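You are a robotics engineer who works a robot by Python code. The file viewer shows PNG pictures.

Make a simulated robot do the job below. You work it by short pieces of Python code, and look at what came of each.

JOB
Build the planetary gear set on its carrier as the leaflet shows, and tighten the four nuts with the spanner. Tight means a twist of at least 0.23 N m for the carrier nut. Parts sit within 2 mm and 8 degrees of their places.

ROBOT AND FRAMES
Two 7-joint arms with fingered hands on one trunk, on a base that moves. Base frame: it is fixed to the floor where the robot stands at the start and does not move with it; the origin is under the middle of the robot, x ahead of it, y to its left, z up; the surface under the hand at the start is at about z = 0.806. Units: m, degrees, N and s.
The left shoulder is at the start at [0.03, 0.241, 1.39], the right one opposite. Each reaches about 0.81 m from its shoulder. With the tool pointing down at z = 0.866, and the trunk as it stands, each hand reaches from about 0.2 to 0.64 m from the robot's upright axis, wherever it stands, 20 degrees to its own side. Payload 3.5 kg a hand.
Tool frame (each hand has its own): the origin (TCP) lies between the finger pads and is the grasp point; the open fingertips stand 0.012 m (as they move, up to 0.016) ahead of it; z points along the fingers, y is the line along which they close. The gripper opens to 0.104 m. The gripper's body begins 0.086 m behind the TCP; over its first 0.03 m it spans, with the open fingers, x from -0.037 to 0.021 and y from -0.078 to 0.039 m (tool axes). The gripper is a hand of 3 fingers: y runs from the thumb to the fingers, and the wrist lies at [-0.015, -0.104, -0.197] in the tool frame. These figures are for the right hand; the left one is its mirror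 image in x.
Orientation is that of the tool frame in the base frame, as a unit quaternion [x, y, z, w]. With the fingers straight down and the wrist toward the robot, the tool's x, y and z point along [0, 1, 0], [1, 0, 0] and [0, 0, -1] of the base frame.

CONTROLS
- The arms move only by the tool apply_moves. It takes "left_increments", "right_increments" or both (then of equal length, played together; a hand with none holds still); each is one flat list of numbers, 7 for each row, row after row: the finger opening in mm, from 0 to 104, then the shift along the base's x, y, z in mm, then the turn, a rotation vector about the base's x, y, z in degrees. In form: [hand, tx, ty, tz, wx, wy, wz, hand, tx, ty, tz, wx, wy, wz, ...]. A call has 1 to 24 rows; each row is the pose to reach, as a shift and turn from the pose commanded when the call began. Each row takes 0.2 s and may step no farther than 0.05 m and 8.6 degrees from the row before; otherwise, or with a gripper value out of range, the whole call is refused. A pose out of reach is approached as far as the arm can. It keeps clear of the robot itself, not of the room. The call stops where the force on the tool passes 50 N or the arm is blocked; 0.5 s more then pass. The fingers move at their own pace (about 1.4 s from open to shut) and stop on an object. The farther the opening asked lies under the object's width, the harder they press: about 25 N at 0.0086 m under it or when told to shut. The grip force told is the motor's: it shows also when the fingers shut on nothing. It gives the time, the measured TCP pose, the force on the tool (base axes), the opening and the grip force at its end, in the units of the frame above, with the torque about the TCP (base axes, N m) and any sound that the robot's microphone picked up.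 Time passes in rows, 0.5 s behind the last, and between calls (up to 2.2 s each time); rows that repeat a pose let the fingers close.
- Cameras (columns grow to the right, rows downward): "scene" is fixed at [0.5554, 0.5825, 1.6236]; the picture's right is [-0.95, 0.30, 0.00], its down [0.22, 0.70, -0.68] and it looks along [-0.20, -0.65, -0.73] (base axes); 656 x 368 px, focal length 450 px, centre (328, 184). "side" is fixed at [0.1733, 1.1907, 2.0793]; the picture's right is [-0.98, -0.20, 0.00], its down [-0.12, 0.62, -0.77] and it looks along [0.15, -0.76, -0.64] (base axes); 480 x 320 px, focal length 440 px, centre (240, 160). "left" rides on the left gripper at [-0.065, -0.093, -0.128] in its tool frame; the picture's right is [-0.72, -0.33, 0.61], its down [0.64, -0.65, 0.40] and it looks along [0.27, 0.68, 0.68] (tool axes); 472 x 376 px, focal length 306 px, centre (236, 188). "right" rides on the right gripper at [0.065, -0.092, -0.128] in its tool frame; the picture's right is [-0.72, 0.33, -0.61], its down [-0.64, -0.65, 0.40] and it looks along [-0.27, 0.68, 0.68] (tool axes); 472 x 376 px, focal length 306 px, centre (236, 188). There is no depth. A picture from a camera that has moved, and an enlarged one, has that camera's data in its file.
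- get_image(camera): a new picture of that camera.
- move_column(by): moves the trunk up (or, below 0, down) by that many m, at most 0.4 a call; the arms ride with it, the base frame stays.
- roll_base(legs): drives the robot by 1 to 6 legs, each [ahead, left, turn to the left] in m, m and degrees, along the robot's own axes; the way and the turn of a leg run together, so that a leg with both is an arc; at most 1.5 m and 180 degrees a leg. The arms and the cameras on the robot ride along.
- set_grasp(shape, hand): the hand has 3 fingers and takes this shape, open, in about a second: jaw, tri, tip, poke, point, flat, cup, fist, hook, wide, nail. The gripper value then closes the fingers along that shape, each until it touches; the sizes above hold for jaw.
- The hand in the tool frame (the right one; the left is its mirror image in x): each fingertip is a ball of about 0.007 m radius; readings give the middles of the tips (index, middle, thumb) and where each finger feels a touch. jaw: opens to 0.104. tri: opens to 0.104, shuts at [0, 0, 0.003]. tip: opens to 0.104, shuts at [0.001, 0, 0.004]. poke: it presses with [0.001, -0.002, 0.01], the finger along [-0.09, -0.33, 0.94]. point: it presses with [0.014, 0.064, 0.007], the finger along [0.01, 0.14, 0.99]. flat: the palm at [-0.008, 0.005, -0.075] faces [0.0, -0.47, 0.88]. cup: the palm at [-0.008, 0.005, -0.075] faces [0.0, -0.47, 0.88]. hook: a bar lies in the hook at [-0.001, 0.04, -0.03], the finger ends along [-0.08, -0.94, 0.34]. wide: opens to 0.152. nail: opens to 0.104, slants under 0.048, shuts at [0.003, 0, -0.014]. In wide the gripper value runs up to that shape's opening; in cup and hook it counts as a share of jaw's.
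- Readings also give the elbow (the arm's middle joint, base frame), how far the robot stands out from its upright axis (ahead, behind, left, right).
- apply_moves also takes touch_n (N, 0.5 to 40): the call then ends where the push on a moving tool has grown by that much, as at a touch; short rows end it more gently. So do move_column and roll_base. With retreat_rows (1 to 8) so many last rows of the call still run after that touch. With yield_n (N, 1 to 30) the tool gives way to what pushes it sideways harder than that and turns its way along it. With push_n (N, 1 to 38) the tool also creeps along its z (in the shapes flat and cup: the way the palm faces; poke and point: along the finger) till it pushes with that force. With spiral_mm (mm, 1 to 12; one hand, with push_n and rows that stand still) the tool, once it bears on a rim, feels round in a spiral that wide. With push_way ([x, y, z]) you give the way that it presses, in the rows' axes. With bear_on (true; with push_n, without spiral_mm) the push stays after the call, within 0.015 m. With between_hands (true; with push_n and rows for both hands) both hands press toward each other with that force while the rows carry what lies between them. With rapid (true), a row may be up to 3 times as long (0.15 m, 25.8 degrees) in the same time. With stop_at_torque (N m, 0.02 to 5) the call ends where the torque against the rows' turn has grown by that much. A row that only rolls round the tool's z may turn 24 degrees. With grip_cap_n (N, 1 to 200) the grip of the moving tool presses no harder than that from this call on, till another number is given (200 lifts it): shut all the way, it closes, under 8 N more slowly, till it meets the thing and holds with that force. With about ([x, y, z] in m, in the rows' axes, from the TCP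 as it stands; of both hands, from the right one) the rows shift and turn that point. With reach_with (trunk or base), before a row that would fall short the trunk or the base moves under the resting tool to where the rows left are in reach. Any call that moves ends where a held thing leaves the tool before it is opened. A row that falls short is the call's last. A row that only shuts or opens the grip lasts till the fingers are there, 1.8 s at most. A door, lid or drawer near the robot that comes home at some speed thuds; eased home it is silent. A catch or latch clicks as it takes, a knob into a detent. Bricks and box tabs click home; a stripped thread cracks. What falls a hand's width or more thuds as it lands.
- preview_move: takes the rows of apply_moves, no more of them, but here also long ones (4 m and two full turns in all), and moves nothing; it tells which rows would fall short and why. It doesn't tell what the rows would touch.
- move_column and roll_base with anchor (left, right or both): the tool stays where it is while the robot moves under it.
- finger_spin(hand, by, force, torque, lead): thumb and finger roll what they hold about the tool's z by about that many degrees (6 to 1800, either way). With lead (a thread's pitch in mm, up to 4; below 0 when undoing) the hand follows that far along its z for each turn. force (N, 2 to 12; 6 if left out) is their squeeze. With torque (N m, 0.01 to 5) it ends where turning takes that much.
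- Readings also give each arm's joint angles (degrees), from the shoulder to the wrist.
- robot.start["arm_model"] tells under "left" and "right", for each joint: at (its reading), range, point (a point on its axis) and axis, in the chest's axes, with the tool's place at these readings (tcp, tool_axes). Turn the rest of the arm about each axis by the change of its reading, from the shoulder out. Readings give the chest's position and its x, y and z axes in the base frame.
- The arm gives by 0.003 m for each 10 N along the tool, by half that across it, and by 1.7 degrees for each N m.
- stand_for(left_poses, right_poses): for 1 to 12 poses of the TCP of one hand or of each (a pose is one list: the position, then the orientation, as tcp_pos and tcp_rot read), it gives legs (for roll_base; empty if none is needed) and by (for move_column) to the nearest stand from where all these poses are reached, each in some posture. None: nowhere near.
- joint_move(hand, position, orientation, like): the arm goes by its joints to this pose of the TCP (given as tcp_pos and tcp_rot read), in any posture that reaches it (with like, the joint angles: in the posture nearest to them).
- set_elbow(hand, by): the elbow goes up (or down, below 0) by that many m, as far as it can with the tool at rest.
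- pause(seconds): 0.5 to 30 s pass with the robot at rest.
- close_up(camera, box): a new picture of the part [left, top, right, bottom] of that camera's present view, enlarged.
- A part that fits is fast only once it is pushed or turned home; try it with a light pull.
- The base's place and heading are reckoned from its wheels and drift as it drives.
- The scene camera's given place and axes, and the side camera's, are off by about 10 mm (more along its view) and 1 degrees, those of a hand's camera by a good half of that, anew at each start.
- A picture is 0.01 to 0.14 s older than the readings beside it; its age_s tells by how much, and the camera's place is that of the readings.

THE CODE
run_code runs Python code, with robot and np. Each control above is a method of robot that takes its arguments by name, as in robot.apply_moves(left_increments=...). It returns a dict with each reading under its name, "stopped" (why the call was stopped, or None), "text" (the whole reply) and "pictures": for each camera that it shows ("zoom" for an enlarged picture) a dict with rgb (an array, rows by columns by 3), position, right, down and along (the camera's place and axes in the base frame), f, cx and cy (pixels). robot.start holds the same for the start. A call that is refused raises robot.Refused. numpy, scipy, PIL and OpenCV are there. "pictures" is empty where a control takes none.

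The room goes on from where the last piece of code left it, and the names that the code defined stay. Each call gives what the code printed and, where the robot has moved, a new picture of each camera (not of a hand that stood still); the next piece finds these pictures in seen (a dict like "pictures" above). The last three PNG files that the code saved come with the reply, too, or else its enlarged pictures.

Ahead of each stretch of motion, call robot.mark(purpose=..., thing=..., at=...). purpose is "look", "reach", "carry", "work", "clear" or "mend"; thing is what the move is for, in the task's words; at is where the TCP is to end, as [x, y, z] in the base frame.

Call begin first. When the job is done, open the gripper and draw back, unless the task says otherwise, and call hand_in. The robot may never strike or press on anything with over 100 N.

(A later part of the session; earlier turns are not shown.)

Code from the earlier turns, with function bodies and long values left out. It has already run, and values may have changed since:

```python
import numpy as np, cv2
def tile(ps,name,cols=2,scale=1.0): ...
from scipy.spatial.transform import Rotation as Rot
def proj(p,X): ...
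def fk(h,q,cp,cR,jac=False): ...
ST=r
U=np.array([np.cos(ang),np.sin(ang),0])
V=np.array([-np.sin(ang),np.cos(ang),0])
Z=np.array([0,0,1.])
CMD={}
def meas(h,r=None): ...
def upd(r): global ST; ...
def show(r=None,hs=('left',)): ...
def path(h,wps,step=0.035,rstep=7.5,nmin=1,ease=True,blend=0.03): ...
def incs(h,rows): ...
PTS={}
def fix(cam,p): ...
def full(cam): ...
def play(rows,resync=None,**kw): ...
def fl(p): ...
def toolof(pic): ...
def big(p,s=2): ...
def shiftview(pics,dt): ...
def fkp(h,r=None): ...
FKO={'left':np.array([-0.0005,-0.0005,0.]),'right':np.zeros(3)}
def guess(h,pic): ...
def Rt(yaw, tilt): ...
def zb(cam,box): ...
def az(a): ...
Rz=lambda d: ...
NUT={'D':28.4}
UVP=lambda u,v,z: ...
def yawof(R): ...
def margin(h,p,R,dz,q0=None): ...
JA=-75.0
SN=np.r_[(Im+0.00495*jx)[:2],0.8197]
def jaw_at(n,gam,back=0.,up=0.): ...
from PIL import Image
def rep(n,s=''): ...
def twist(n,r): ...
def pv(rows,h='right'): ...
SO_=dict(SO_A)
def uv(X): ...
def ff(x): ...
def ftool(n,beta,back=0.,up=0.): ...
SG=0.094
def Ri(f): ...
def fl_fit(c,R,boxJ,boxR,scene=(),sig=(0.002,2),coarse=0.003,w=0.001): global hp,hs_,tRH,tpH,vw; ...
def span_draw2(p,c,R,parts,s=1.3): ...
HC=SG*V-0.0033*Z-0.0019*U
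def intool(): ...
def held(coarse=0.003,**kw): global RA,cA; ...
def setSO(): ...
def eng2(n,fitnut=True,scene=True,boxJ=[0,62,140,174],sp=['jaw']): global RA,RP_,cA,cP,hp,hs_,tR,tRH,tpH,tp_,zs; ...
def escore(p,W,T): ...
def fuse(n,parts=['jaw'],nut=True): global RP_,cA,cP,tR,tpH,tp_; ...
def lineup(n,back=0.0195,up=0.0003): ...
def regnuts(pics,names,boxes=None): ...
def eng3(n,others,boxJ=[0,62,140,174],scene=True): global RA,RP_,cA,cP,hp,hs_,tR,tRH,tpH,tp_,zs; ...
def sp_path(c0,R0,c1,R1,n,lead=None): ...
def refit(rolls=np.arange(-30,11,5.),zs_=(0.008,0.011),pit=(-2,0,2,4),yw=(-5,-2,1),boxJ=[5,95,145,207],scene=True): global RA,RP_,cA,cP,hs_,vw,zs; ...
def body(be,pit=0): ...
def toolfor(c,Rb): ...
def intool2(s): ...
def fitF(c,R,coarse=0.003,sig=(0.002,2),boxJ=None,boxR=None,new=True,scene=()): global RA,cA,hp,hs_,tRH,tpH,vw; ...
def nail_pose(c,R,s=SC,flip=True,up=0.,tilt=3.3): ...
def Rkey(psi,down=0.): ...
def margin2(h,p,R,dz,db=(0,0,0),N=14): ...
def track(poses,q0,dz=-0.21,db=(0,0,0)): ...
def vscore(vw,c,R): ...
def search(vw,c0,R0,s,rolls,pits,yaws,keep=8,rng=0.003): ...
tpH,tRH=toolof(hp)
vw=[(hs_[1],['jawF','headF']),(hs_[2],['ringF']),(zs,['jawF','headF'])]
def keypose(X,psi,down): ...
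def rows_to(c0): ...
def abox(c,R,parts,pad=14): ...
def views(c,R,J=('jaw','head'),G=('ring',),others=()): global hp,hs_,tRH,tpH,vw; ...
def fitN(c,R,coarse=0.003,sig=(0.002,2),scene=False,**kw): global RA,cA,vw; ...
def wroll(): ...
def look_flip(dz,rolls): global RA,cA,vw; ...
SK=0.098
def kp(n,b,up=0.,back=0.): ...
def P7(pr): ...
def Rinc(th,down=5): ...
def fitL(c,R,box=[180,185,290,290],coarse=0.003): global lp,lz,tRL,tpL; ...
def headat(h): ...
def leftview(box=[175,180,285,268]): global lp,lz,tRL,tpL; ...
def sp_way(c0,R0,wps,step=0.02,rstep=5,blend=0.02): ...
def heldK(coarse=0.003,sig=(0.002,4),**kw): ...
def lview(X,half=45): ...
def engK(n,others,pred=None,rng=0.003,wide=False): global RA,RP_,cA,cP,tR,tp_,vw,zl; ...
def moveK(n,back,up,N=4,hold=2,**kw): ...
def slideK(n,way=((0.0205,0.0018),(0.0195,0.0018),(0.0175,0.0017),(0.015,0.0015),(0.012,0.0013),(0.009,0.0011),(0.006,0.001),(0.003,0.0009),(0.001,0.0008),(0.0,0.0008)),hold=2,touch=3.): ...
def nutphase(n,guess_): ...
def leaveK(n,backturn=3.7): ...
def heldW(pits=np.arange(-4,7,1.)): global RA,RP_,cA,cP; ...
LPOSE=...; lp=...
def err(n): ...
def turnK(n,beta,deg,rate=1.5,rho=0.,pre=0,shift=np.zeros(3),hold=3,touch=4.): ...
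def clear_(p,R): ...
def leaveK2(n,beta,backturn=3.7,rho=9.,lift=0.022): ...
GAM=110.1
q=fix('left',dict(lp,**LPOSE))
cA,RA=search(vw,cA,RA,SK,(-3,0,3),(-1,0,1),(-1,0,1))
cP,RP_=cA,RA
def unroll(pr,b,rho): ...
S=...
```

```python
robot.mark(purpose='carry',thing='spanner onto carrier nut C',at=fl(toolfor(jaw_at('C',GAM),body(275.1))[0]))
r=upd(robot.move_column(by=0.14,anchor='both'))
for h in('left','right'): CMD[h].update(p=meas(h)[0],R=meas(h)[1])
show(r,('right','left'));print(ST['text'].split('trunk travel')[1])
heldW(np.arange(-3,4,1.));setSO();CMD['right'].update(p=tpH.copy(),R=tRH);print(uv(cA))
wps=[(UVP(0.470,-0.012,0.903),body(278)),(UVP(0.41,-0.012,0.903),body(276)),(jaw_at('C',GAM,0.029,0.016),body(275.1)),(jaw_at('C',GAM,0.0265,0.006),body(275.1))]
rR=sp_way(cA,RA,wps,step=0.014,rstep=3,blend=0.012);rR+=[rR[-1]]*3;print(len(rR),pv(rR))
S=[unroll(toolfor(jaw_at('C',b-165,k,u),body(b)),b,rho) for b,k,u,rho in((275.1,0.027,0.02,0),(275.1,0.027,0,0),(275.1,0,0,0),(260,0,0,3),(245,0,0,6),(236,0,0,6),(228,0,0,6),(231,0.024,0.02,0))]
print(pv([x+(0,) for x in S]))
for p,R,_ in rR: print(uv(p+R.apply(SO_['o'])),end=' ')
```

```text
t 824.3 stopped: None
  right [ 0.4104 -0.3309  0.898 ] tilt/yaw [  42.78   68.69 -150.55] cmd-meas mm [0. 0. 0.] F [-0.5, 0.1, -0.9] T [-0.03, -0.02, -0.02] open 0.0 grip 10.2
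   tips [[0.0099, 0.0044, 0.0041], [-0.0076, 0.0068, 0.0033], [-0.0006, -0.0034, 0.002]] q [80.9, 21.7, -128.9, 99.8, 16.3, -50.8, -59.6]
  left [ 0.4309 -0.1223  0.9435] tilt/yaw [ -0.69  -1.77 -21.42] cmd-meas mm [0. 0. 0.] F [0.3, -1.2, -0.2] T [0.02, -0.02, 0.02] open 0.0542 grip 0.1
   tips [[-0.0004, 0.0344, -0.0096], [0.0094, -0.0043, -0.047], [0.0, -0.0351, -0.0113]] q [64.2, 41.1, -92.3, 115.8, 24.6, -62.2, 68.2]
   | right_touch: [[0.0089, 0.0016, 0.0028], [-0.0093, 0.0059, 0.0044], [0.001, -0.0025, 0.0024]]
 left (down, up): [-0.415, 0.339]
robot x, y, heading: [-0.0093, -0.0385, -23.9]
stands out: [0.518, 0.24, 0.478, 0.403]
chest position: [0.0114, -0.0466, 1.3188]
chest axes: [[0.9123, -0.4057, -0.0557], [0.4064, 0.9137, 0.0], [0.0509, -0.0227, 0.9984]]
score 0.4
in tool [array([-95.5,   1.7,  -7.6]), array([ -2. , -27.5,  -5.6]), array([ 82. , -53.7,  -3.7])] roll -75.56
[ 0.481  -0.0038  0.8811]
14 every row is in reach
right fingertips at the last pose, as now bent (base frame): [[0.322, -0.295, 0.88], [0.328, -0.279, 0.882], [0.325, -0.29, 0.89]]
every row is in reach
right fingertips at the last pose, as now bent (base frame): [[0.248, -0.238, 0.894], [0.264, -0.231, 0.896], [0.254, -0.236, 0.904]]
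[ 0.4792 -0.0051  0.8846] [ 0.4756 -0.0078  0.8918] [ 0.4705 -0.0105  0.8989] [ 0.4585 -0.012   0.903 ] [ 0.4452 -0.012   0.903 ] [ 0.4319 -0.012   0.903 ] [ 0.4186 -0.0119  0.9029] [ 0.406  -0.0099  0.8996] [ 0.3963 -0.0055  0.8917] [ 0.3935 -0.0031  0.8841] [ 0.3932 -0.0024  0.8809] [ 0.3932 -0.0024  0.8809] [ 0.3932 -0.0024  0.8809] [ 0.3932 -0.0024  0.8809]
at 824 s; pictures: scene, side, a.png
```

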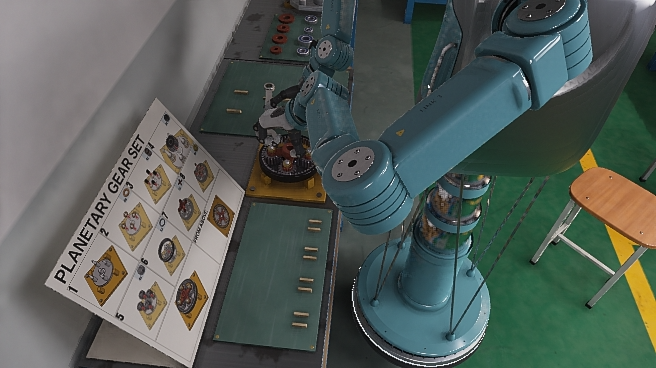

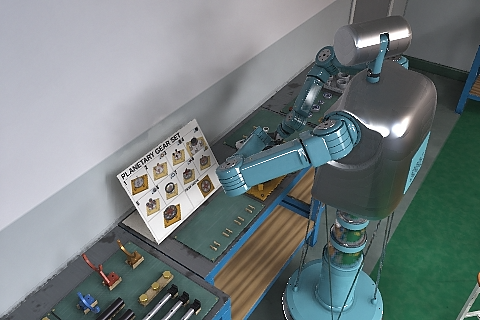

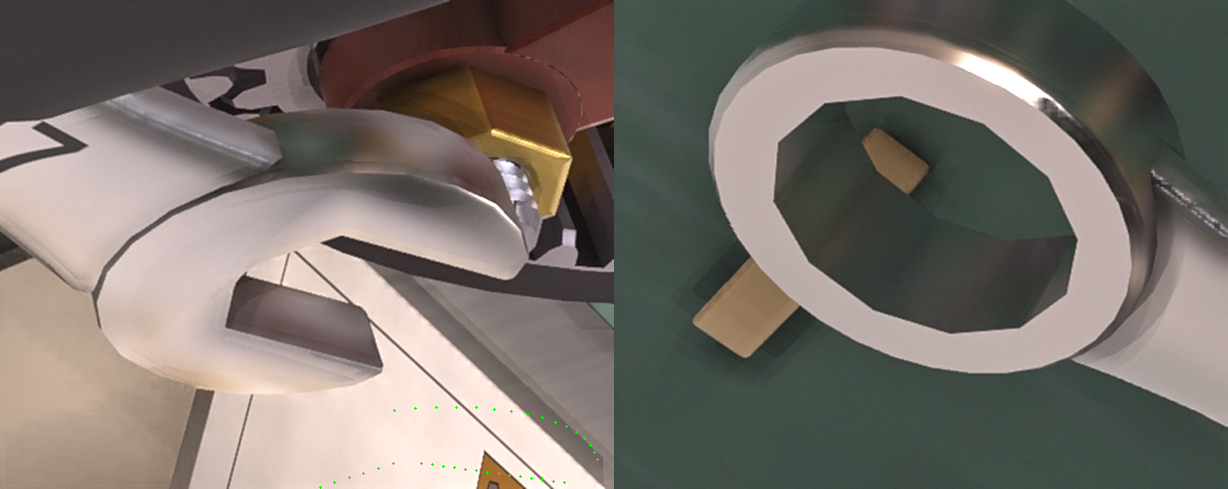

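```python
print(FKO)
for h in('left','right'): print(h,(fkp(h)+FKO[h]-meas(h)[0])*1e3)
print([k for k in ST if 'chest' in k])
```

```text
{'left': array([-0.0005, -0.0005,  0.    ]), 'right': array([0., 0., 0.])}
left [  -2.1772    1.5326 -169.3839]
right [  -5.1854    3.0312 -174.896 ]
['chest position', 'chest axes']
at 824 s; pictures: none, as the robot has not moved
```

```python
def fkp(h,r=None):
    r=r or ST
    return fk(h,r[h+'_joint angles'],np.array(r['chest position']),np.array(r['chest axes']).T)[0]
for h in('left','right'): print(h,(fkp(h)+FKO[h]-meas(h)[0])*1e3)
pm,Rm=meas('right');Rk=Rm*Rkey(180,14).inv();c0=pm+Rm.apply([-0.0023,0.003,0.002])-Rk.apply(HC+(SK-SG)*V)
Rp_=Rk*Rot.from_rotvec(np.radians(13)*U);views(pm+Rm.apply([-0.0023,0.003,0.002])-Rp_.apply(HC+(SK-SG)*V),Rp_)
cA,RA=search(vw,c0,Rk,SK,(-4,0,4),np.arange(9,17,1.),(-3,-1.5,0,1.5,3));intool2(SK);cP,RP_=cA,RA;setSO();CMD['right'].update(p=tpH.copy(),R=tRH);print(uv(cA))
tile([span_draw2(z,cA,RA,pp,1.3) for z,pp in vw],'a.png',cols=2)
```

```text
left [1.382  0.1152 1.7203]
right [ 2.3702 -0.1554  2.089 ]
score 6.39
in tool [array([-96.6,  23.5,   0.8]), array([-0.8,  2.5,  1.8]), array([ 85.1, -16.3,   2.6])] roll -74.36
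[0.4844 0.0008 0.8936]
at 824 s; pictures: a.png
```

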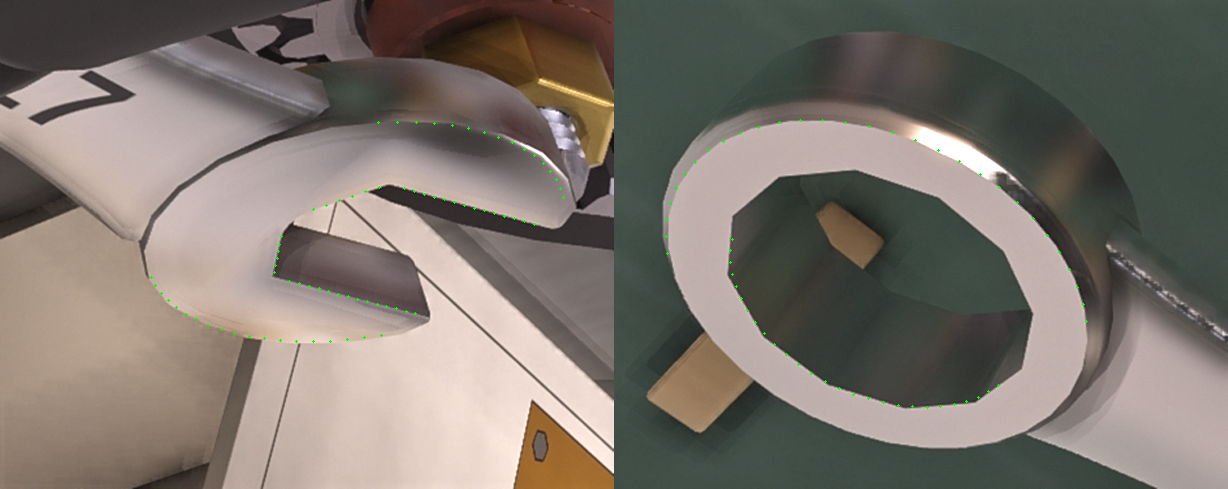

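```python
wps=[(UVP(0.472,-0.010,0.905),body(278)),(UVP(0.41,-0.012,0.905),body(276)),(jaw_at('C',GAM,0.029,0.018),body(275.1)),(jaw_at('C',GAM,0.0265,0.006),body(275.1))]
rR=sp_way(cA,RA,wps,step=0.012,rstep=3,blend=0.012);rR+=[rR[-1]]*4;t=pv(rR);print(len(rR),t[:100])
if t.startswith('every'):
    r=play({'right':rR});show(r,('right',))
    lp=full('left');shiftview([lp],guess('left',lp)-toolof(lp)[0]);regn('left',[lp],['D','B','C']);LPOSE={k:np.array(lp[k]) for k in('position','right','down','along')}
    engK('C',[],wide=True);print(err('C'))
```

```text
15 every row is in reach
right fingertips at the last pose, as now bent (base frame): [[0.318, -0.302, 
t 827.4 stopped: None
  right [ 0.3172 -0.2938  0.8817] tilt/yaw [  35.45   70.23 -162.43] cmd-meas mm [ 0.8 -0.5 -1.4] F [0.3, -0.2, -1.5] T [-0.04, 0.01, 0.03] open 0.0 grip 10.3
   tips [[0.0092, 0.0037, 0.003], [-0.0076, 0.0068, 0.0033], [-0.0006, -0.0034, 0.002]] q [68.0, 26.4, -125.1, 113.1, 3.9, -68.0, -53.0]
   | left_mean force: [-0.2, 0.02, -0.12]
   | right_mean force: [-0.07, -0.19, -1.22]
   | right_touch: [[0.0092, 0.0018, 0.0026], [-0.0092, 0.0055, 0.0043], [0.0002, -0.0015, 0.0031]]
   | right joints allow a turn about the tool's z of: [220.0, -100.0]
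  shift [-0.18  0.12 -0.65] [np.float64(44.8), np.float64(25.1), np.float64(20.1)]
  shift [ 0. -0. -0.] [np.float64(44.8), np.float64(25.1), np.float64(20.1)]
score 7.31
in tool [array([-96.5,  24.3,   3.1]), array([-1. ,  2.5,  1.7]), array([ 84.8, -17.1,   0.5])] roll -75.18
right  jaw az -251.22 (want -249.90) along -27.07 lat -2.07 up 5.26 | nose down 0.72 roll -1.32
  left offset mm -0.0 -0.6 score 2.97
both   jaw az -251.22 (want -249.90) along -27.52 lat -2.05 up 5.64 | nose down 0.72 roll -1.32
{'along': np.float64(-27.559046201837994), 'lat': np.float64(-1.4113836504497996), 'up': np.float64(5.635157774774635), 'yaw': np.float64(-1.3201759544330685), 'nose': np.float64(0.6853148153861787), 'roll': np.float64(-1.3397579292240678)}
at 827 s; pictures: scene, right, side, a.png
```

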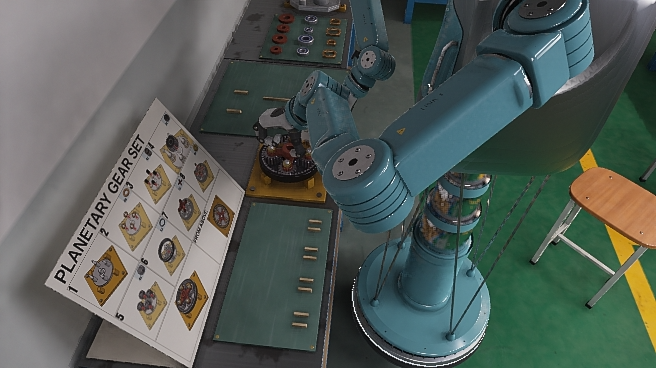

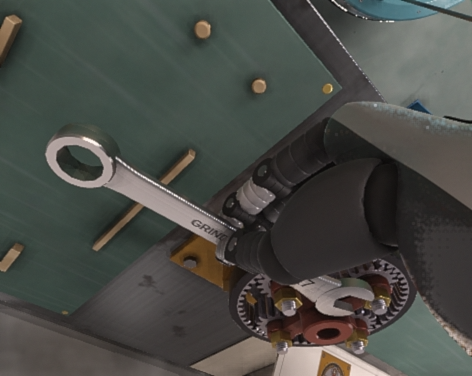

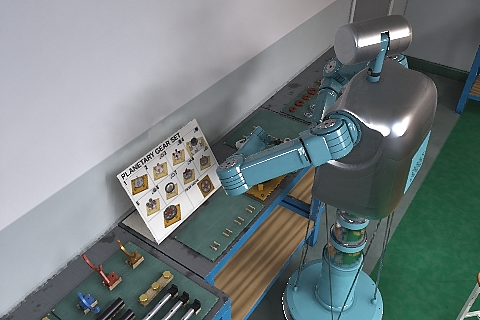

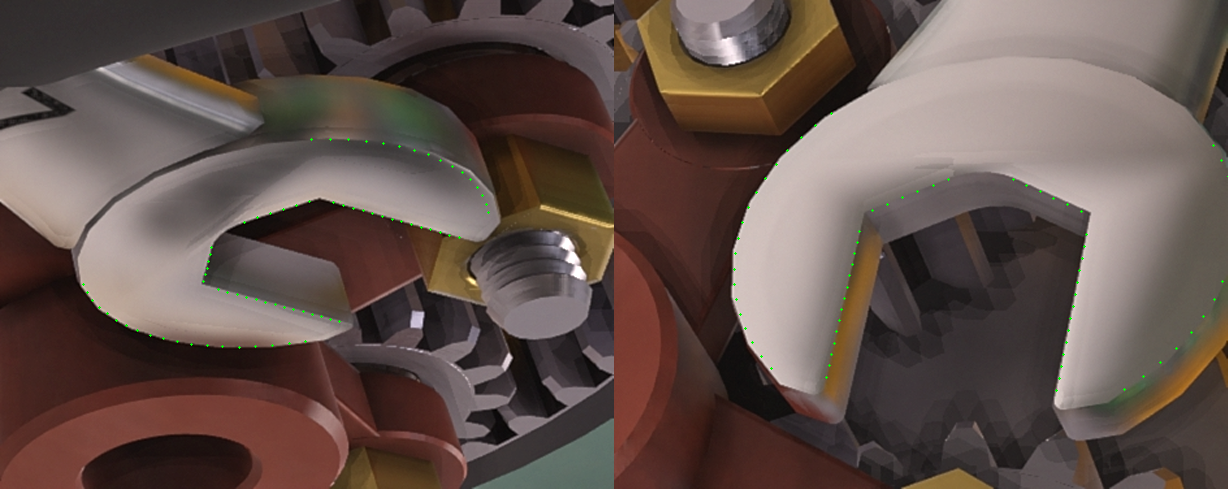

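```python
r=moveK('C',0.0235,0.0024,N=4,hold=3)
engK('C',[],wide=True);e=err('C');print(e)
if abs(e['up']-2.3)<2.3 and abs(e['lat'])<2.5 and abs(e['nose'])<2.5 and abs(e['roll'])<2.5:
    r=slideK('C',way=((0.0222,0.0022),(0.020,0.0022),(0.017,0.002),(0.014,0.0016),(0.011,0.0012),(0.008,0.0008),(0.005,0.0005),(0.0025,0.0003),(0.001,0.0002)))
    engK('C',[],wide=True)
```

```text
t 828.9 stopped: None
  right [ 0.3209 -0.2909  0.8765] tilt/yaw [  35.59   71.64 -161.26] cmd-meas mm [-1.9  0.  -1.2] F [0.6, 0.1, -1.2] T [-0.03, 0.03, 0.02] open 0.0 grip 10.1
   tips [[0.0083, 0.0048, 0.0046], [-0.0076, 0.0068, 0.0033], [-0.0006, -0.0034, 0.002]] q [67.0, 26.3, -125.4, 111.9, 1.2, -66.7, -52.3]
   | left_mean force: [0.22, 0.01, -0.19]
   | right_mean force: [-0.35, -0.14, -1.87]
   | right_touch: [[0.0086, 0.002, 0.0023], [-0.0092, 0.0047, 0.0034], [-0.0001, -0.0018, 0.0031]]
   | right joints allow a turn about the tool's z of: [220.0, -100.0]
score 7.31
in tool [array([-97.2,  21.1,   1.7]), array([-1. ,  2.4,  1.8]), array([ 85.3, -14.3,   1.8])] roll -75.16
right  jaw az -249.93 (want -249.90) along -22.85 lat -2.03 up 5.98 | nose down -2.09 roll 0.47
  left offset mm 1.2 -1.05 score 2.71
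both   jaw az -249.93 (want -249.90) along -23.76 lat -1.04 up 6.60 | nose down -2.09 roll 0.47
{'along': np.float64(-23.756174035768066), 'lat': np.float64(-1.0222093859473678), 'up': np.float64(6.5964073973896475), 'yaw': np.float64(-0.03449121430264768), 'nose': np.float64(-2.0856341027454595), 'roll': np.float64(0.47356654498443373)}
at 829 s; pictures: scene, right, side, a.png
```

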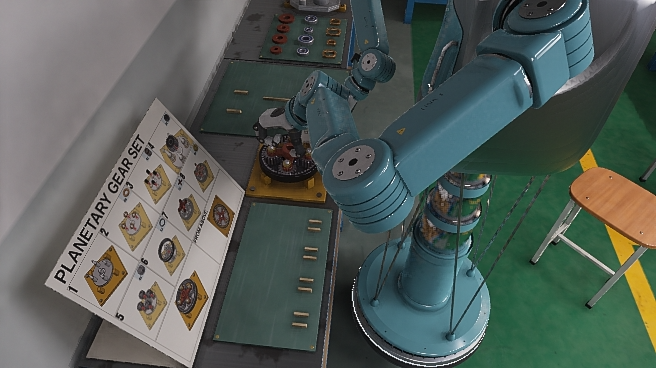

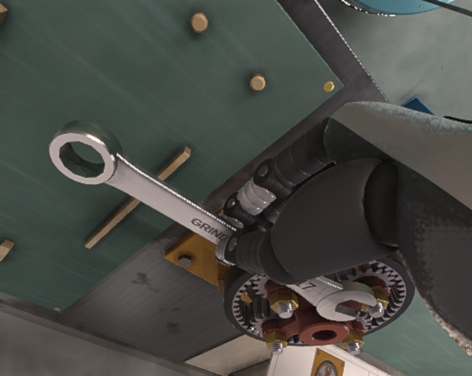

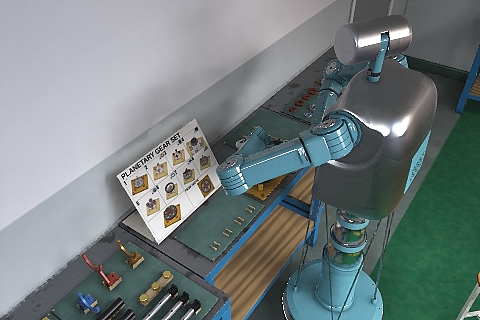

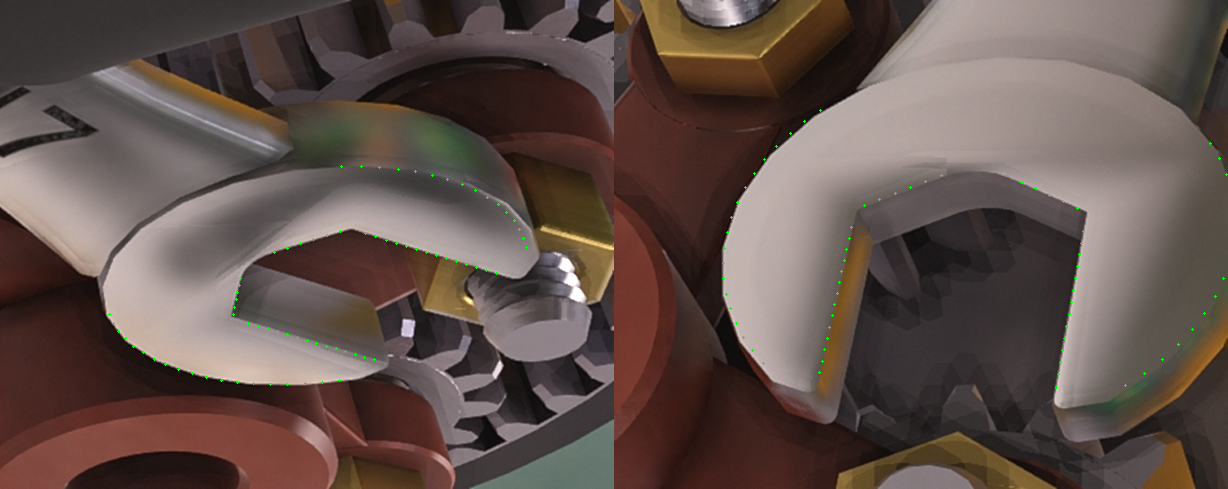

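```python
for i in range(3):
    r=upd(robot.pause(seconds=0.5+0.1*i));heldW(np.arange(-3,4,1.));print(r['clock'],r['right_finger_force'],{k:round(v,2) for k,v in err('C').items()})
```

```text
score 7.31
in tool [array([-97.3,  21.1,   1.8]), array([-1.1,  2.4,  1.8]), array([ 85.3, -14.3,   1.8])] roll -75.16
829.4 10.1 {'along': np.float64(-22.71), 'lat': np.float64(-1.98), 'up': np.float64(6.02), 'yaw': np.float64(-0.03), 'nose': np.float64(-2.09), 'roll': np.float64(0.47)}
score 7.3
in tool [array([-97.3,  21.1,   1.7]), array([-1.1,  2.4,  1.8]), array([ 85.3, -14.3,   1.8])] roll -75.15
830.0 9.7 {'along': np.float64(-22.76), 'lat': np.float64(-1.95), 'up': np.float64(6.01), 'yaw': np.float64(-0.03), 'nose': np.float64(-2.09), 'roll': np.float64(0.48)}
score 7.33
in tool [array([-97.3,  21.1,   1.8]), array([-1.1,  2.4,  1.8]), array([ 85.3, -14.3,   1.8])] roll -75.14
830.7 10.5 {'along': np.float64(-22.77), 'lat': np.float64(-1.98), 'up': np.float64(6.0), 'yaw': np.float64(-0.04), 'nose': np.float64(-2.09), 'roll': np.float64(0.49)}
at 831 s; pictures: scene, side, a.png
```

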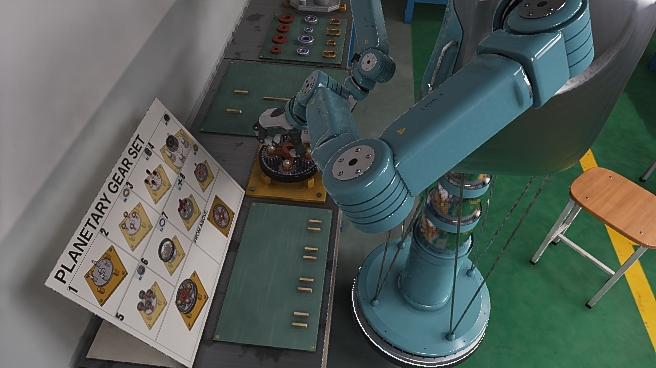

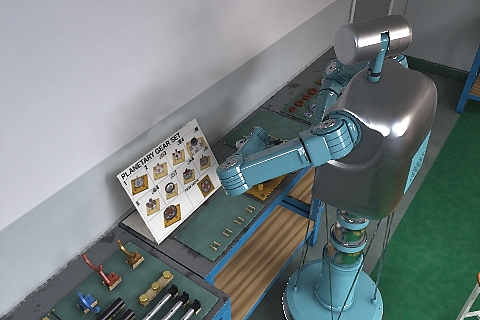

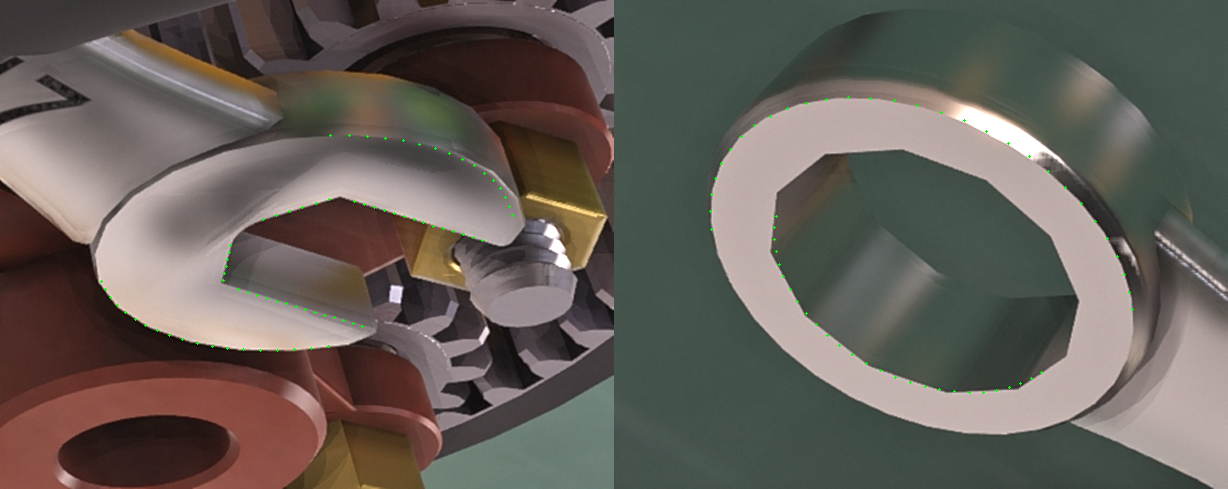

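```python
setSO();cP=cP+0.0005*az(GAM+90)+0.0003*Z-0.0005*az(GAM)
r=moveK('C',0.0225,0.0026,N=3,hold=2)
engK('C',[],wide=True);e=err('C');print(e)
if abs(e['up']-2.6)<2.6 and abs(e['lat'])<2.5 and abs(e['nose'])<2.5 and abs(e['roll'])<2.5:
    r=slideK('C',way=((0.0218,0.0022),(0.020,0.0022),(0.017,0.002),(0.014,0.0016),(0.011,0.0012),(0.008,0.0008),(0.005,0.0005),(0.0025,0.0003),(0.001,0.0002)))
    engK('C',[],wide=True)
```

```text
t 831.8 stopped: None
  right [ 0.3179 -0.2901  0.8755] tilt/yaw [  40.22   70.7  -156.59] cmd-meas mm [-0.3 -0.  -0.2] F [0.8, -0.2, -1.2] T [-0.03, -0.01, -0.01] open 0.0 grip 10.2
   tips [[0.0083, 0.0048, 0.0046], [-0.0076, 0.0068, 0.0033], [-0.0006, -0.0034, 0.002]] q [66.9, 25.4, -125.8, 111.7, 1.7, -68.3, -53.3]
   | left_mean force: [0.42, -0.29, -0.09]
   | right_mean force: [0.0, 0.46, -1.32]
   | right_touch: [[0.0079, 0.0019, 0.0031], [-0.0093, 0.0054, 0.003], [-0.0001, -0.0018, 0.003]]
   | right joints allow a turn about the tool's z of: [220.0, -100.0]
score 7.16
in tool [array([-97.3,  20.9,   1.6]), array([-1. ,  2.4,  1.7]), array([ 85.4, -14.2,   1.8])] roll -75.47
right  jaw az -249.39 (want -249.90) along -22.13 lat 1.53 up 1.72 | nose down -0.23 roll -0.04
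  left offset mm -0.75 -1.35 score 2.67
both   jaw az -249.39 (want -249.90) along -23.11 lat 1.03 up 2.51 | nose down -0.23 roll -0.04
{'along': np.float64(-23.114800247966222), 'lat': np.float64(0.8308420913610189), 'up': np.float64(2.51367519433221), 'yaw': np.float64(0.5050164188689905), 'nose': np.float64(-0.2259215768123144), 'roll': np.float64(-0.04670325630748732)}
t 834.2 stopped: None
  right [ 0.32   -0.2687  0.8738] tilt/yaw [  40.7    70.68 -156.49] cmd-meas mm [-0.9  0.8 -0.4] F [-0.7, -2.6, -1.9] T [-0.01, 0.01, -0.01] open 0.0 grip 10.6
   tips [[0.0093, 0.0039, 0.0035], [-0.0089, 0.0081, 0.0044], [-0.0007, -0.0034, 0.0015]] q [65.8, 21.2, -125.4, 110.3, 3.0, -71.3, -52.2]
   | left_mean force: [-0.43, -0.38, -0.11]
   | right_mean force: [-0.33, -1.59, -1.4]
   | right_touch: [[0.0085, 0.003, 0.0034], [-0.0085, 0.0065, 0.0041], [-0.0001, -0.0014, 0.0032]]
   | right joints allow a turn about the tool's z of: [220.0, -100.0]
score 6.27
in tool [array([-97.3,  22.2,   2.2]), array([-1.1,  3.3,  1.9]), array([ 85.2, -13.7,   1.5])] roll -75.3
right  jaw az -250.22 (want -249.90) along -1.07 lat -0.46 up -1.16 | nose down 0.18 roll 0.11
  left offset mm 0.15 -0.3 score 2.72
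both   jaw az -250.22 (want -249.90) along -1.33 lat -0.32 up -0.97 | nose down 0.18 roll 0.11
at 834 s; pictures: scene, right, side, a.png
```

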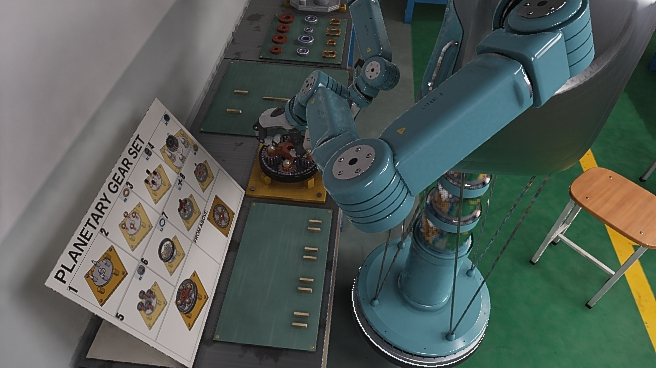

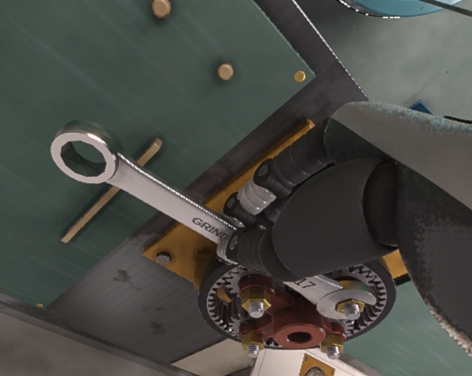

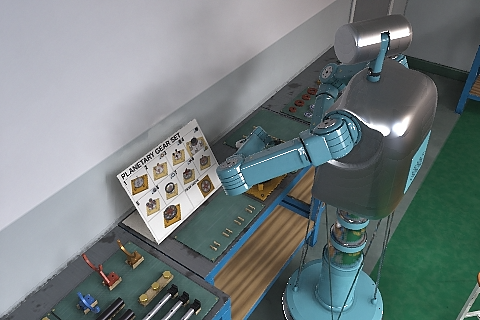

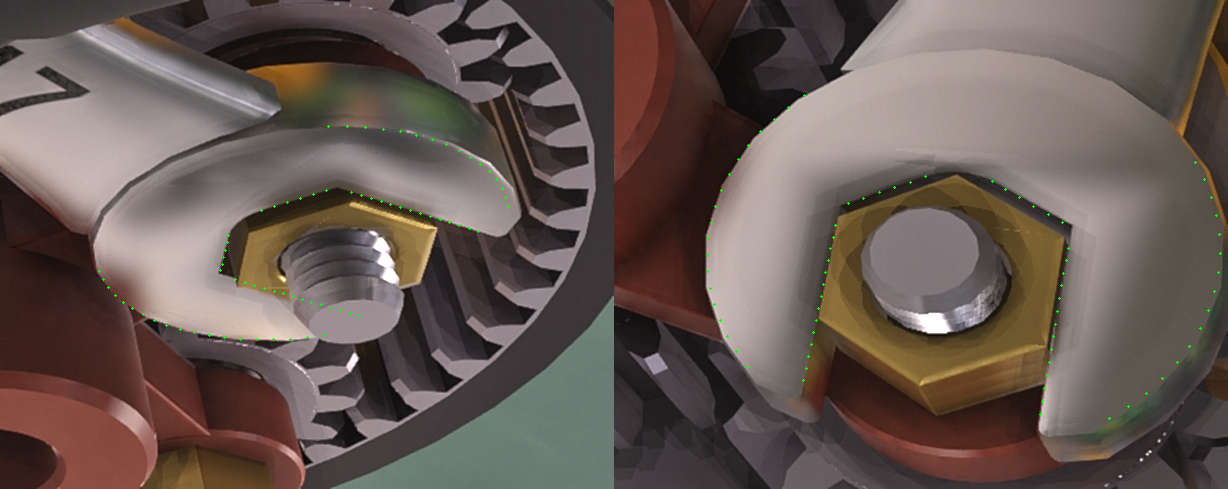

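```python
r=turnK('C',275.1,-30,rate=1.6,rho=2,shift=0.0004*az(290),hold=3)
engK('C',[],pred=(jaw_at('C',GAM),body(275.1-29.5)),wide=True);e=err('C');M=twist('C',r)
if not r['stopped'] and 0.15<M<0.33 and np.hypot(e['along'],e['lat'])<2.5 and abs(e['up'])<2:
    r=turnK('C',245.1,-18,rate=1.5,rho=1,hold=5)
    engK('C',[],pred=(jaw_at('C',GAM),body(275.1-47)),wide=True)
```

```text
t 838.8 stopped: None
  right [ 0.2774 -0.2399  0.875 ] tilt/yaw [ 45.33  69.36 177.86] cmd-meas mm [-1.4  0.3 -1.6] F [1.3, -1.9, -1.2] T [-0.03, -0.01, -0.02] open 0.0 grip 10.5
   tips [[0.0081, 0.0044, 0.004], [-0.0076, 0.0072, 0.0039], [-0.0001, -0.0027, 0.0026]] q [52.3, 7.9, -113.6, 101.8, 11.4, -99.9, -39.1]
   | left_mean force: [0.16, -0.18, 0.46]
   | right_mean force: [1.58, -2.17, -1.64]
   | right_touch: [[0.0079, 0.0034, 0.0027], [-0.0072, 0.0065, 0.0051], [-0.0001, -0.0008, 0.0027]]
   | right joints allow a turn about the tool's z of: [160.0, -70.0]
twist about nut 0.245 N m (Tz -0.02) | F tangential 2.67 radial 0.28 vertical -0.19 | lever 0.0991
score 5.93
in tool [array([-97.4,  19. ,   1.3]), array([-0.7,  3.2,  2.3]), array([ 86.2, -11.1,   3.1])] roll -74.65
right  jaw az 80.21 (want 110.10) along -1.13 lat -0.48 up -1.05 | nose down 0.50 roll 0.95
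  left offset mm -0.0 0.3 score 2.75
both   jaw az 80.21 (want 110.10) along -0.93 lat -0.37 up -1.21 | nose down 0.50 roll 0.95
twist about nut 0.245 N m (Tz -0.02) | F tangential 2.67 radial 0.28 vertical -0.19 | lever 0.0991
t 842.4 stopped: None
  right [ 0.2601 -0.2138  0.8741] tilt/yaw [ 46.33  68.55 160.5 ] cmd-meas mm [-0.8  0.6 -0.7] F [0.9, -4.2, -0.5] T [-0.03, 0.02, 0.01] open 0.0 grip 10.2
   tips [[0.0081, 0.0044, 0.004], [-0.0076, 0.0072, 0.0039], [0.0003, -0.0034, 0.0033]] q [45.7, -1.3, -105.5, 89.8, 15.5, -109.6, -31.6]
   | left_mean force: [0.11, -0.1, -0.2]
   | right_mean force: [0.79, -3.38, -1.11]
   | right_touch: [[0.0085, 0.0023, 0.0036], [-0.0078, 0.0051, 0.0043], [-0.0006, -0.0009, 0.0026]]
   | right joints allow a turn about the tool's z of: [120.0, -40.0]
twist about nut 0.349 N m (Tz 0.01) | F tangential 3.41 radial 0.65 vertical 0.34 | lever 0.0994
score 5.7
in tool [array([-97.7,  17.3,  -0.1]), array([-0.8,  2.9,  2.5]), array([ 86.2, -10. ,   4.8])] roll -74.28
right  jaw az 62.65 (want 50.10) along -1.01 lat -0.36 up -1.24 | nose down 0.51 roll 1.08
  left offset mm 0.3 -0.15 score 2.91
both   jaw az 62.65 (want 50.10) along -1.28 lat -0.24 up -1.02 | nose down 0.51 roll 1.08
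at 842 s; pictures: scene, right, side, a.png
```

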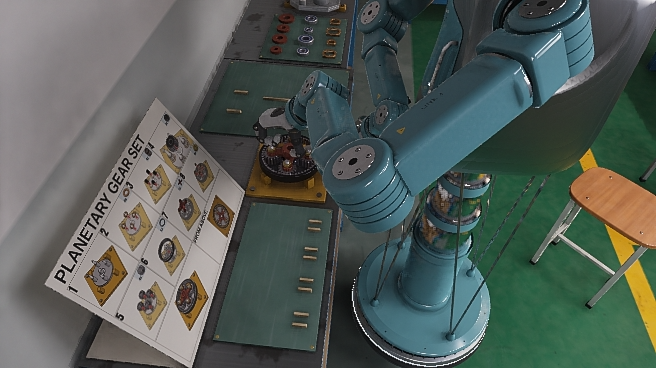

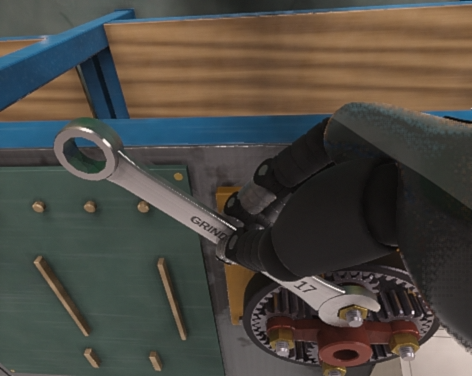

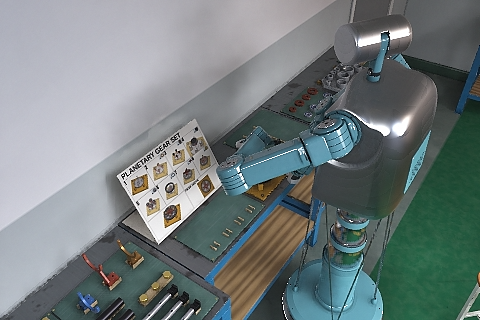

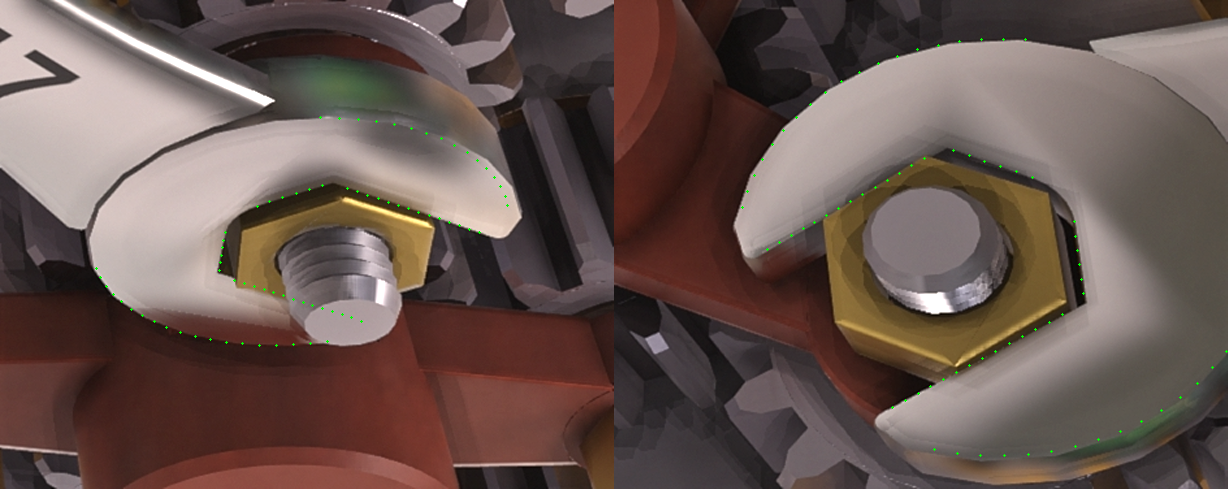

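```python
NUT['C']=35.0
r=leaveK2('C',231,rho=6,lift=0.024)
heldW(np.arange(-1,9,1.));setSO();CMD['right'].update(p=tpH.copy(),R=tRH);print(uv(cA),uv(SN),uv(SN+HC+(SK-SG)*V))
XE=SN+HC+(SK-SG)*V
for down in(75,68,60):
    pe,Re=keypose(XE+[0,0,0.007],180,down)
    print(down,robot.stand_for(right_poses=[P7((pe,Re)),P7((pe+[0,0,0.06],Re))])['text'].replace('\n',' '),[(dz,(lambda m:None if m is None else (round(m[0]),m[1].round().astype(int).tolist()))(margin('right',pe,Re,dz))) for dz in(-0.07,-0.21,-0.28)])
```

```text
every row is in reach
right fingertips at the last pose, as now bent (base frame): [[0.24, -0.24, 0.892], [0.254, -0.232, 0.893], [0.246, -0.238, 0.901]]
t 845.4 stopped: None
  right [ 0.2452 -0.2353  0.8987] tilt/yaw [ 33.53  72.36 152.25] cmd-meas mm [-1.3  0.5 -1.3] F [0.6, -0.1, -2.4] T [0.02, 0.03, -0.01] open 0.0 grip 10.1
   tips [[0.0081, 0.0044, 0.004], [-0.0087, 0.0081, 0.0043], [-0.0012, -0.0034, 0.0018]] q [49.0, 6.4, -108.8, 105.4, 12.0, -111.7, -27.7]
   | left_mean force: [-0.36, -0.6, 0.02]
   | right_mean force: [0.01, 0.16, -1.28]
   | right_touch: [[0.0084, 0.0021, 0.0029], [-0.0075, 0.0055, 0.0046], [-0.0015, -0.0013, 0.0025]]
   | right joints allow a turn about the tool's z of: [0.0, -70.0]
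score 6.35
in tool [array([-96.5,  27.1,   4.5]), array([-1.5,  3.2,  2. ]), array([ 83.8, -18.2,  -0.2])] roll -75.96
[0.3755 0.0011 0.8977] [ 0.6248 -0.3198  0.8197] [ 0.6229 -0.2218  0.8164]
75 legs: [] by: -0.3 [(-0.07, None), (-0.21, (47, [74, 29, -71, 65, 56, -68, 35])), (-0.28, (41, [85, 35, -77, 76, 63, -74, 41]))]
68 legs: [] by: -0.4 [(-0.07, None), (-0.21, (44, [77, 24, -73, 52, 63, -71, 28])), (-0.28, (38, [88, 31, -79, 65, 70, -77, 35]))]
60 legs: [[0.0, 0.0, 15.0]] by: -0.3 [(-0.07, None), (-0.21, (26, [80, 13, -71, 28, 67, -75, 15])), (-0.28, (33, [90, 23, -80, 49, 76, -82, 26]))]
at 845 s; pictures: scene, right, side, a.png
```

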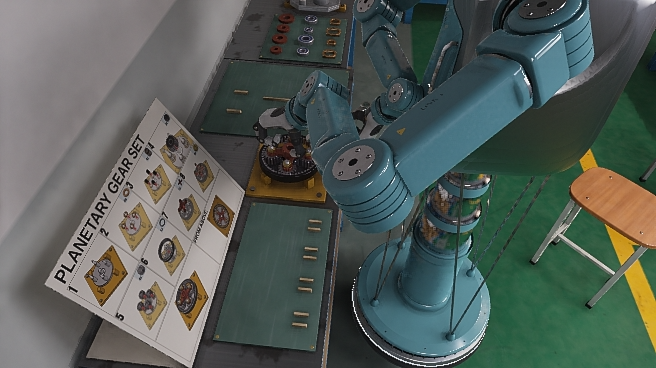

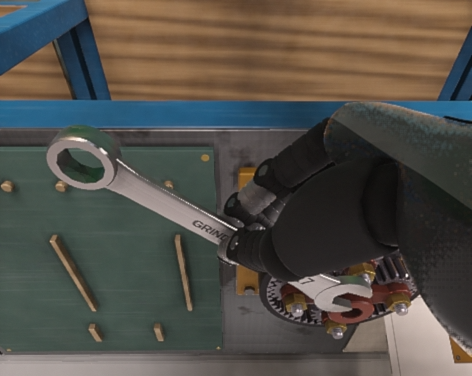

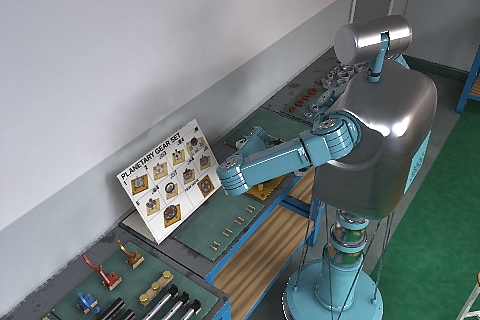

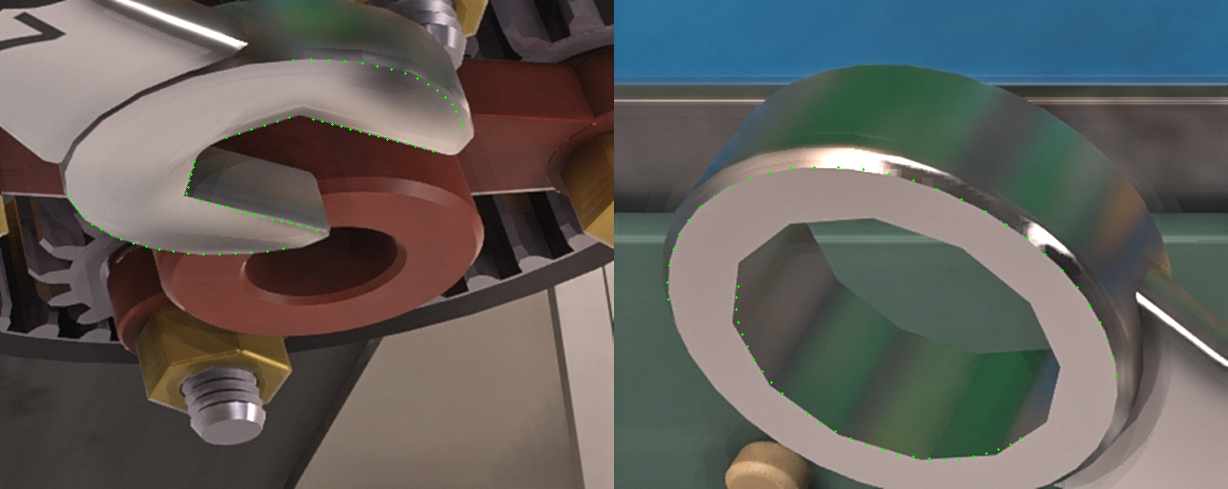

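```python
lp=full('left');shiftview([lp],guess('left',lp)-toolof(lp)[0]);regn('left',[lp],['D','B','C']);LPOSE={k:np.array(lp[k]) for k in('position','right','down','along')}
z=zb('left',[262,95,472,262]);z2=zb('left',[262,170,472,337])
tile([np.clip(big(z,1.7)*1.5,0,255).astype(np.uint8),np.clip(big(z2,1.7)*1.5,0,255).astype(np.uint8)],'a.png',cols=2)
p0,R0=CMD['right']['p'],CMD['right']['R']
rowsR=path('right',[(UVP(0.365,-0.15,0.915),Rot.from_rotvec(az(-15)*np.radians(12))*Rkey(-15,18),0),(UVP(0.43,-0.205,0.925),Rot.from_rotvec(az(-5)*np.radians(4))*Rkey(-5,42),0),(UVP(0.46,-0.215,0.925),Rkey(-12,66),0)],step=0.025,rstep=6)
rowsL=path('left',[(UVP(0.41,0.2,0.965),Rt(-28,0),54),(UVP(0.36,0.34,0.975),Rt(-35,0),54)],step=0.03)
n=max(len(rowsR),len(rowsL));rR=rowsR+[rowsR[-1]]*(n-len(rowsR));rL=rowsL+[rowsL[-1]]*(n-len(rowsL))
print(n,robot.preview_move(left_increments=incs('left',rL),right_increments=incs('right',rR))['text'])
for p,R,_ in rowsR[::2]: print(uv(p+R.apply(SO_['o'])),end=' ')
def turnrows(p0):
    out=[];N=24;w=np.ones(N);w[0]=0.5;w[-1]=0.4;w[-2]=0.8;pe,Re=keypose(XE+[0,0,0.05],180,72)
    for f in np.cumsum(w)/w.sum():
        k=np.clip((f-0.45)/0.55,0,1);k=k*k*(3-2*k);dn=66+6*f+14*np.sin(np.pi*f)
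        out.append((p0+(pe-p0)*k,Rkey(-12-168*f,dn),0))
    return out
tr=turnrows(rowsR[-1][0]);print(max(np.degrees((a[1]*b[1].inv()).magnitude()) for a,b in zip(tr[1:],tr)))
q0=track([(a,b) for a,b,_ in rowsR],ST['right_joint angles'],dz=-0.07)[-1][2]
for o in track([(a,b) for a,b,_ in [rowsR[-1]]+tr[2::3]],q0,dz=-0.27): print(o)
```

```text
shift [-0.27  0.1  -0.97] [np.float64(44.9), np.float64(24.9), np.float64(35.6)]
  shift [-0.    0.    0.01] [np.float64(44.9), np.float64(25.0), np.float64(35.6)]
15 every row is in reach
left fingertips at the last pose, as now bent (base frame): [[0.475, 0.098, 0.985], [0.463, 0.135, 1.023], [0.439, 0.157, 0.988]]
right fingertips at the last pose, as now bent (base frame): [[0.318, -0.427, 0.92], [0.324, -0.412, 0.918], [0.327, -0.423, 0.924]]
[ 0.3771 -0.0036  0.8991] [ 0.382  -0.0244  0.9049] [ 0.3879 -0.0496  0.91  ] [ 0.4024 -0.0741  0.9107] [ 0.4184 -0.0958  0.9114] [ 0.4356 -0.1085  0.9129] [ 0.4519 -0.1133  0.9133] [ 0.4591 -0.1154  0.9133] 7.715354744494181
(np.float64(0.0), 21, [107, 45, -94, 106, 108, -94, -107], [0.32, -0.43, 1.15], [0.48, -0.2, 1.15])
(np.float64(0.0), 22, [105, 45, -92, 100, 112, -93, -94], [0.32, -0.43, 1.14], [0.5, -0.22, 1.15])
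(np.float64(0.0), 26, [99, 48, -85, 98, 114, -89, -77], [0.31, -0.44, 1.12], [0.51, -0.25, 1.14])
(np.float64(0.0), 32, [93, 53, -77, 101, 111, -83, -58], [0.28, -0.46, 1.1], [0.49, -0.28, 1.14])
(np.float64(0.0), 37, [88, 58, -72, 107, 104, -74, -36], [0.26, -0.48, 1.09], [0.47, -0.3, 1.13])
(np.float64(0.0), 39, [86, 56, -72, 105, 91, -70, -15], [0.27, -0.47, 1.08], [0.48, -0.29, 1.12])
(np.float64(0.0), 45, [87, 48, -74, 94, 79, -70, 6], [0.3, -0.45, 1.08], [0.52, -0.27, 1.1])
(np.float64(0.0), 42, [89, 39, -78, 80, 71, -73, 24], [0.33, -0.41, 1.08], [0.56, -0.25, 1.09])
(np.float64(0.0), 38, [91, 34, -81, 72, 70, -77, 38], [0.35, -0.38, 1.08], [0.59, -0.24, 1.09])
at 845 s; pictures: scene, side, a.png
```

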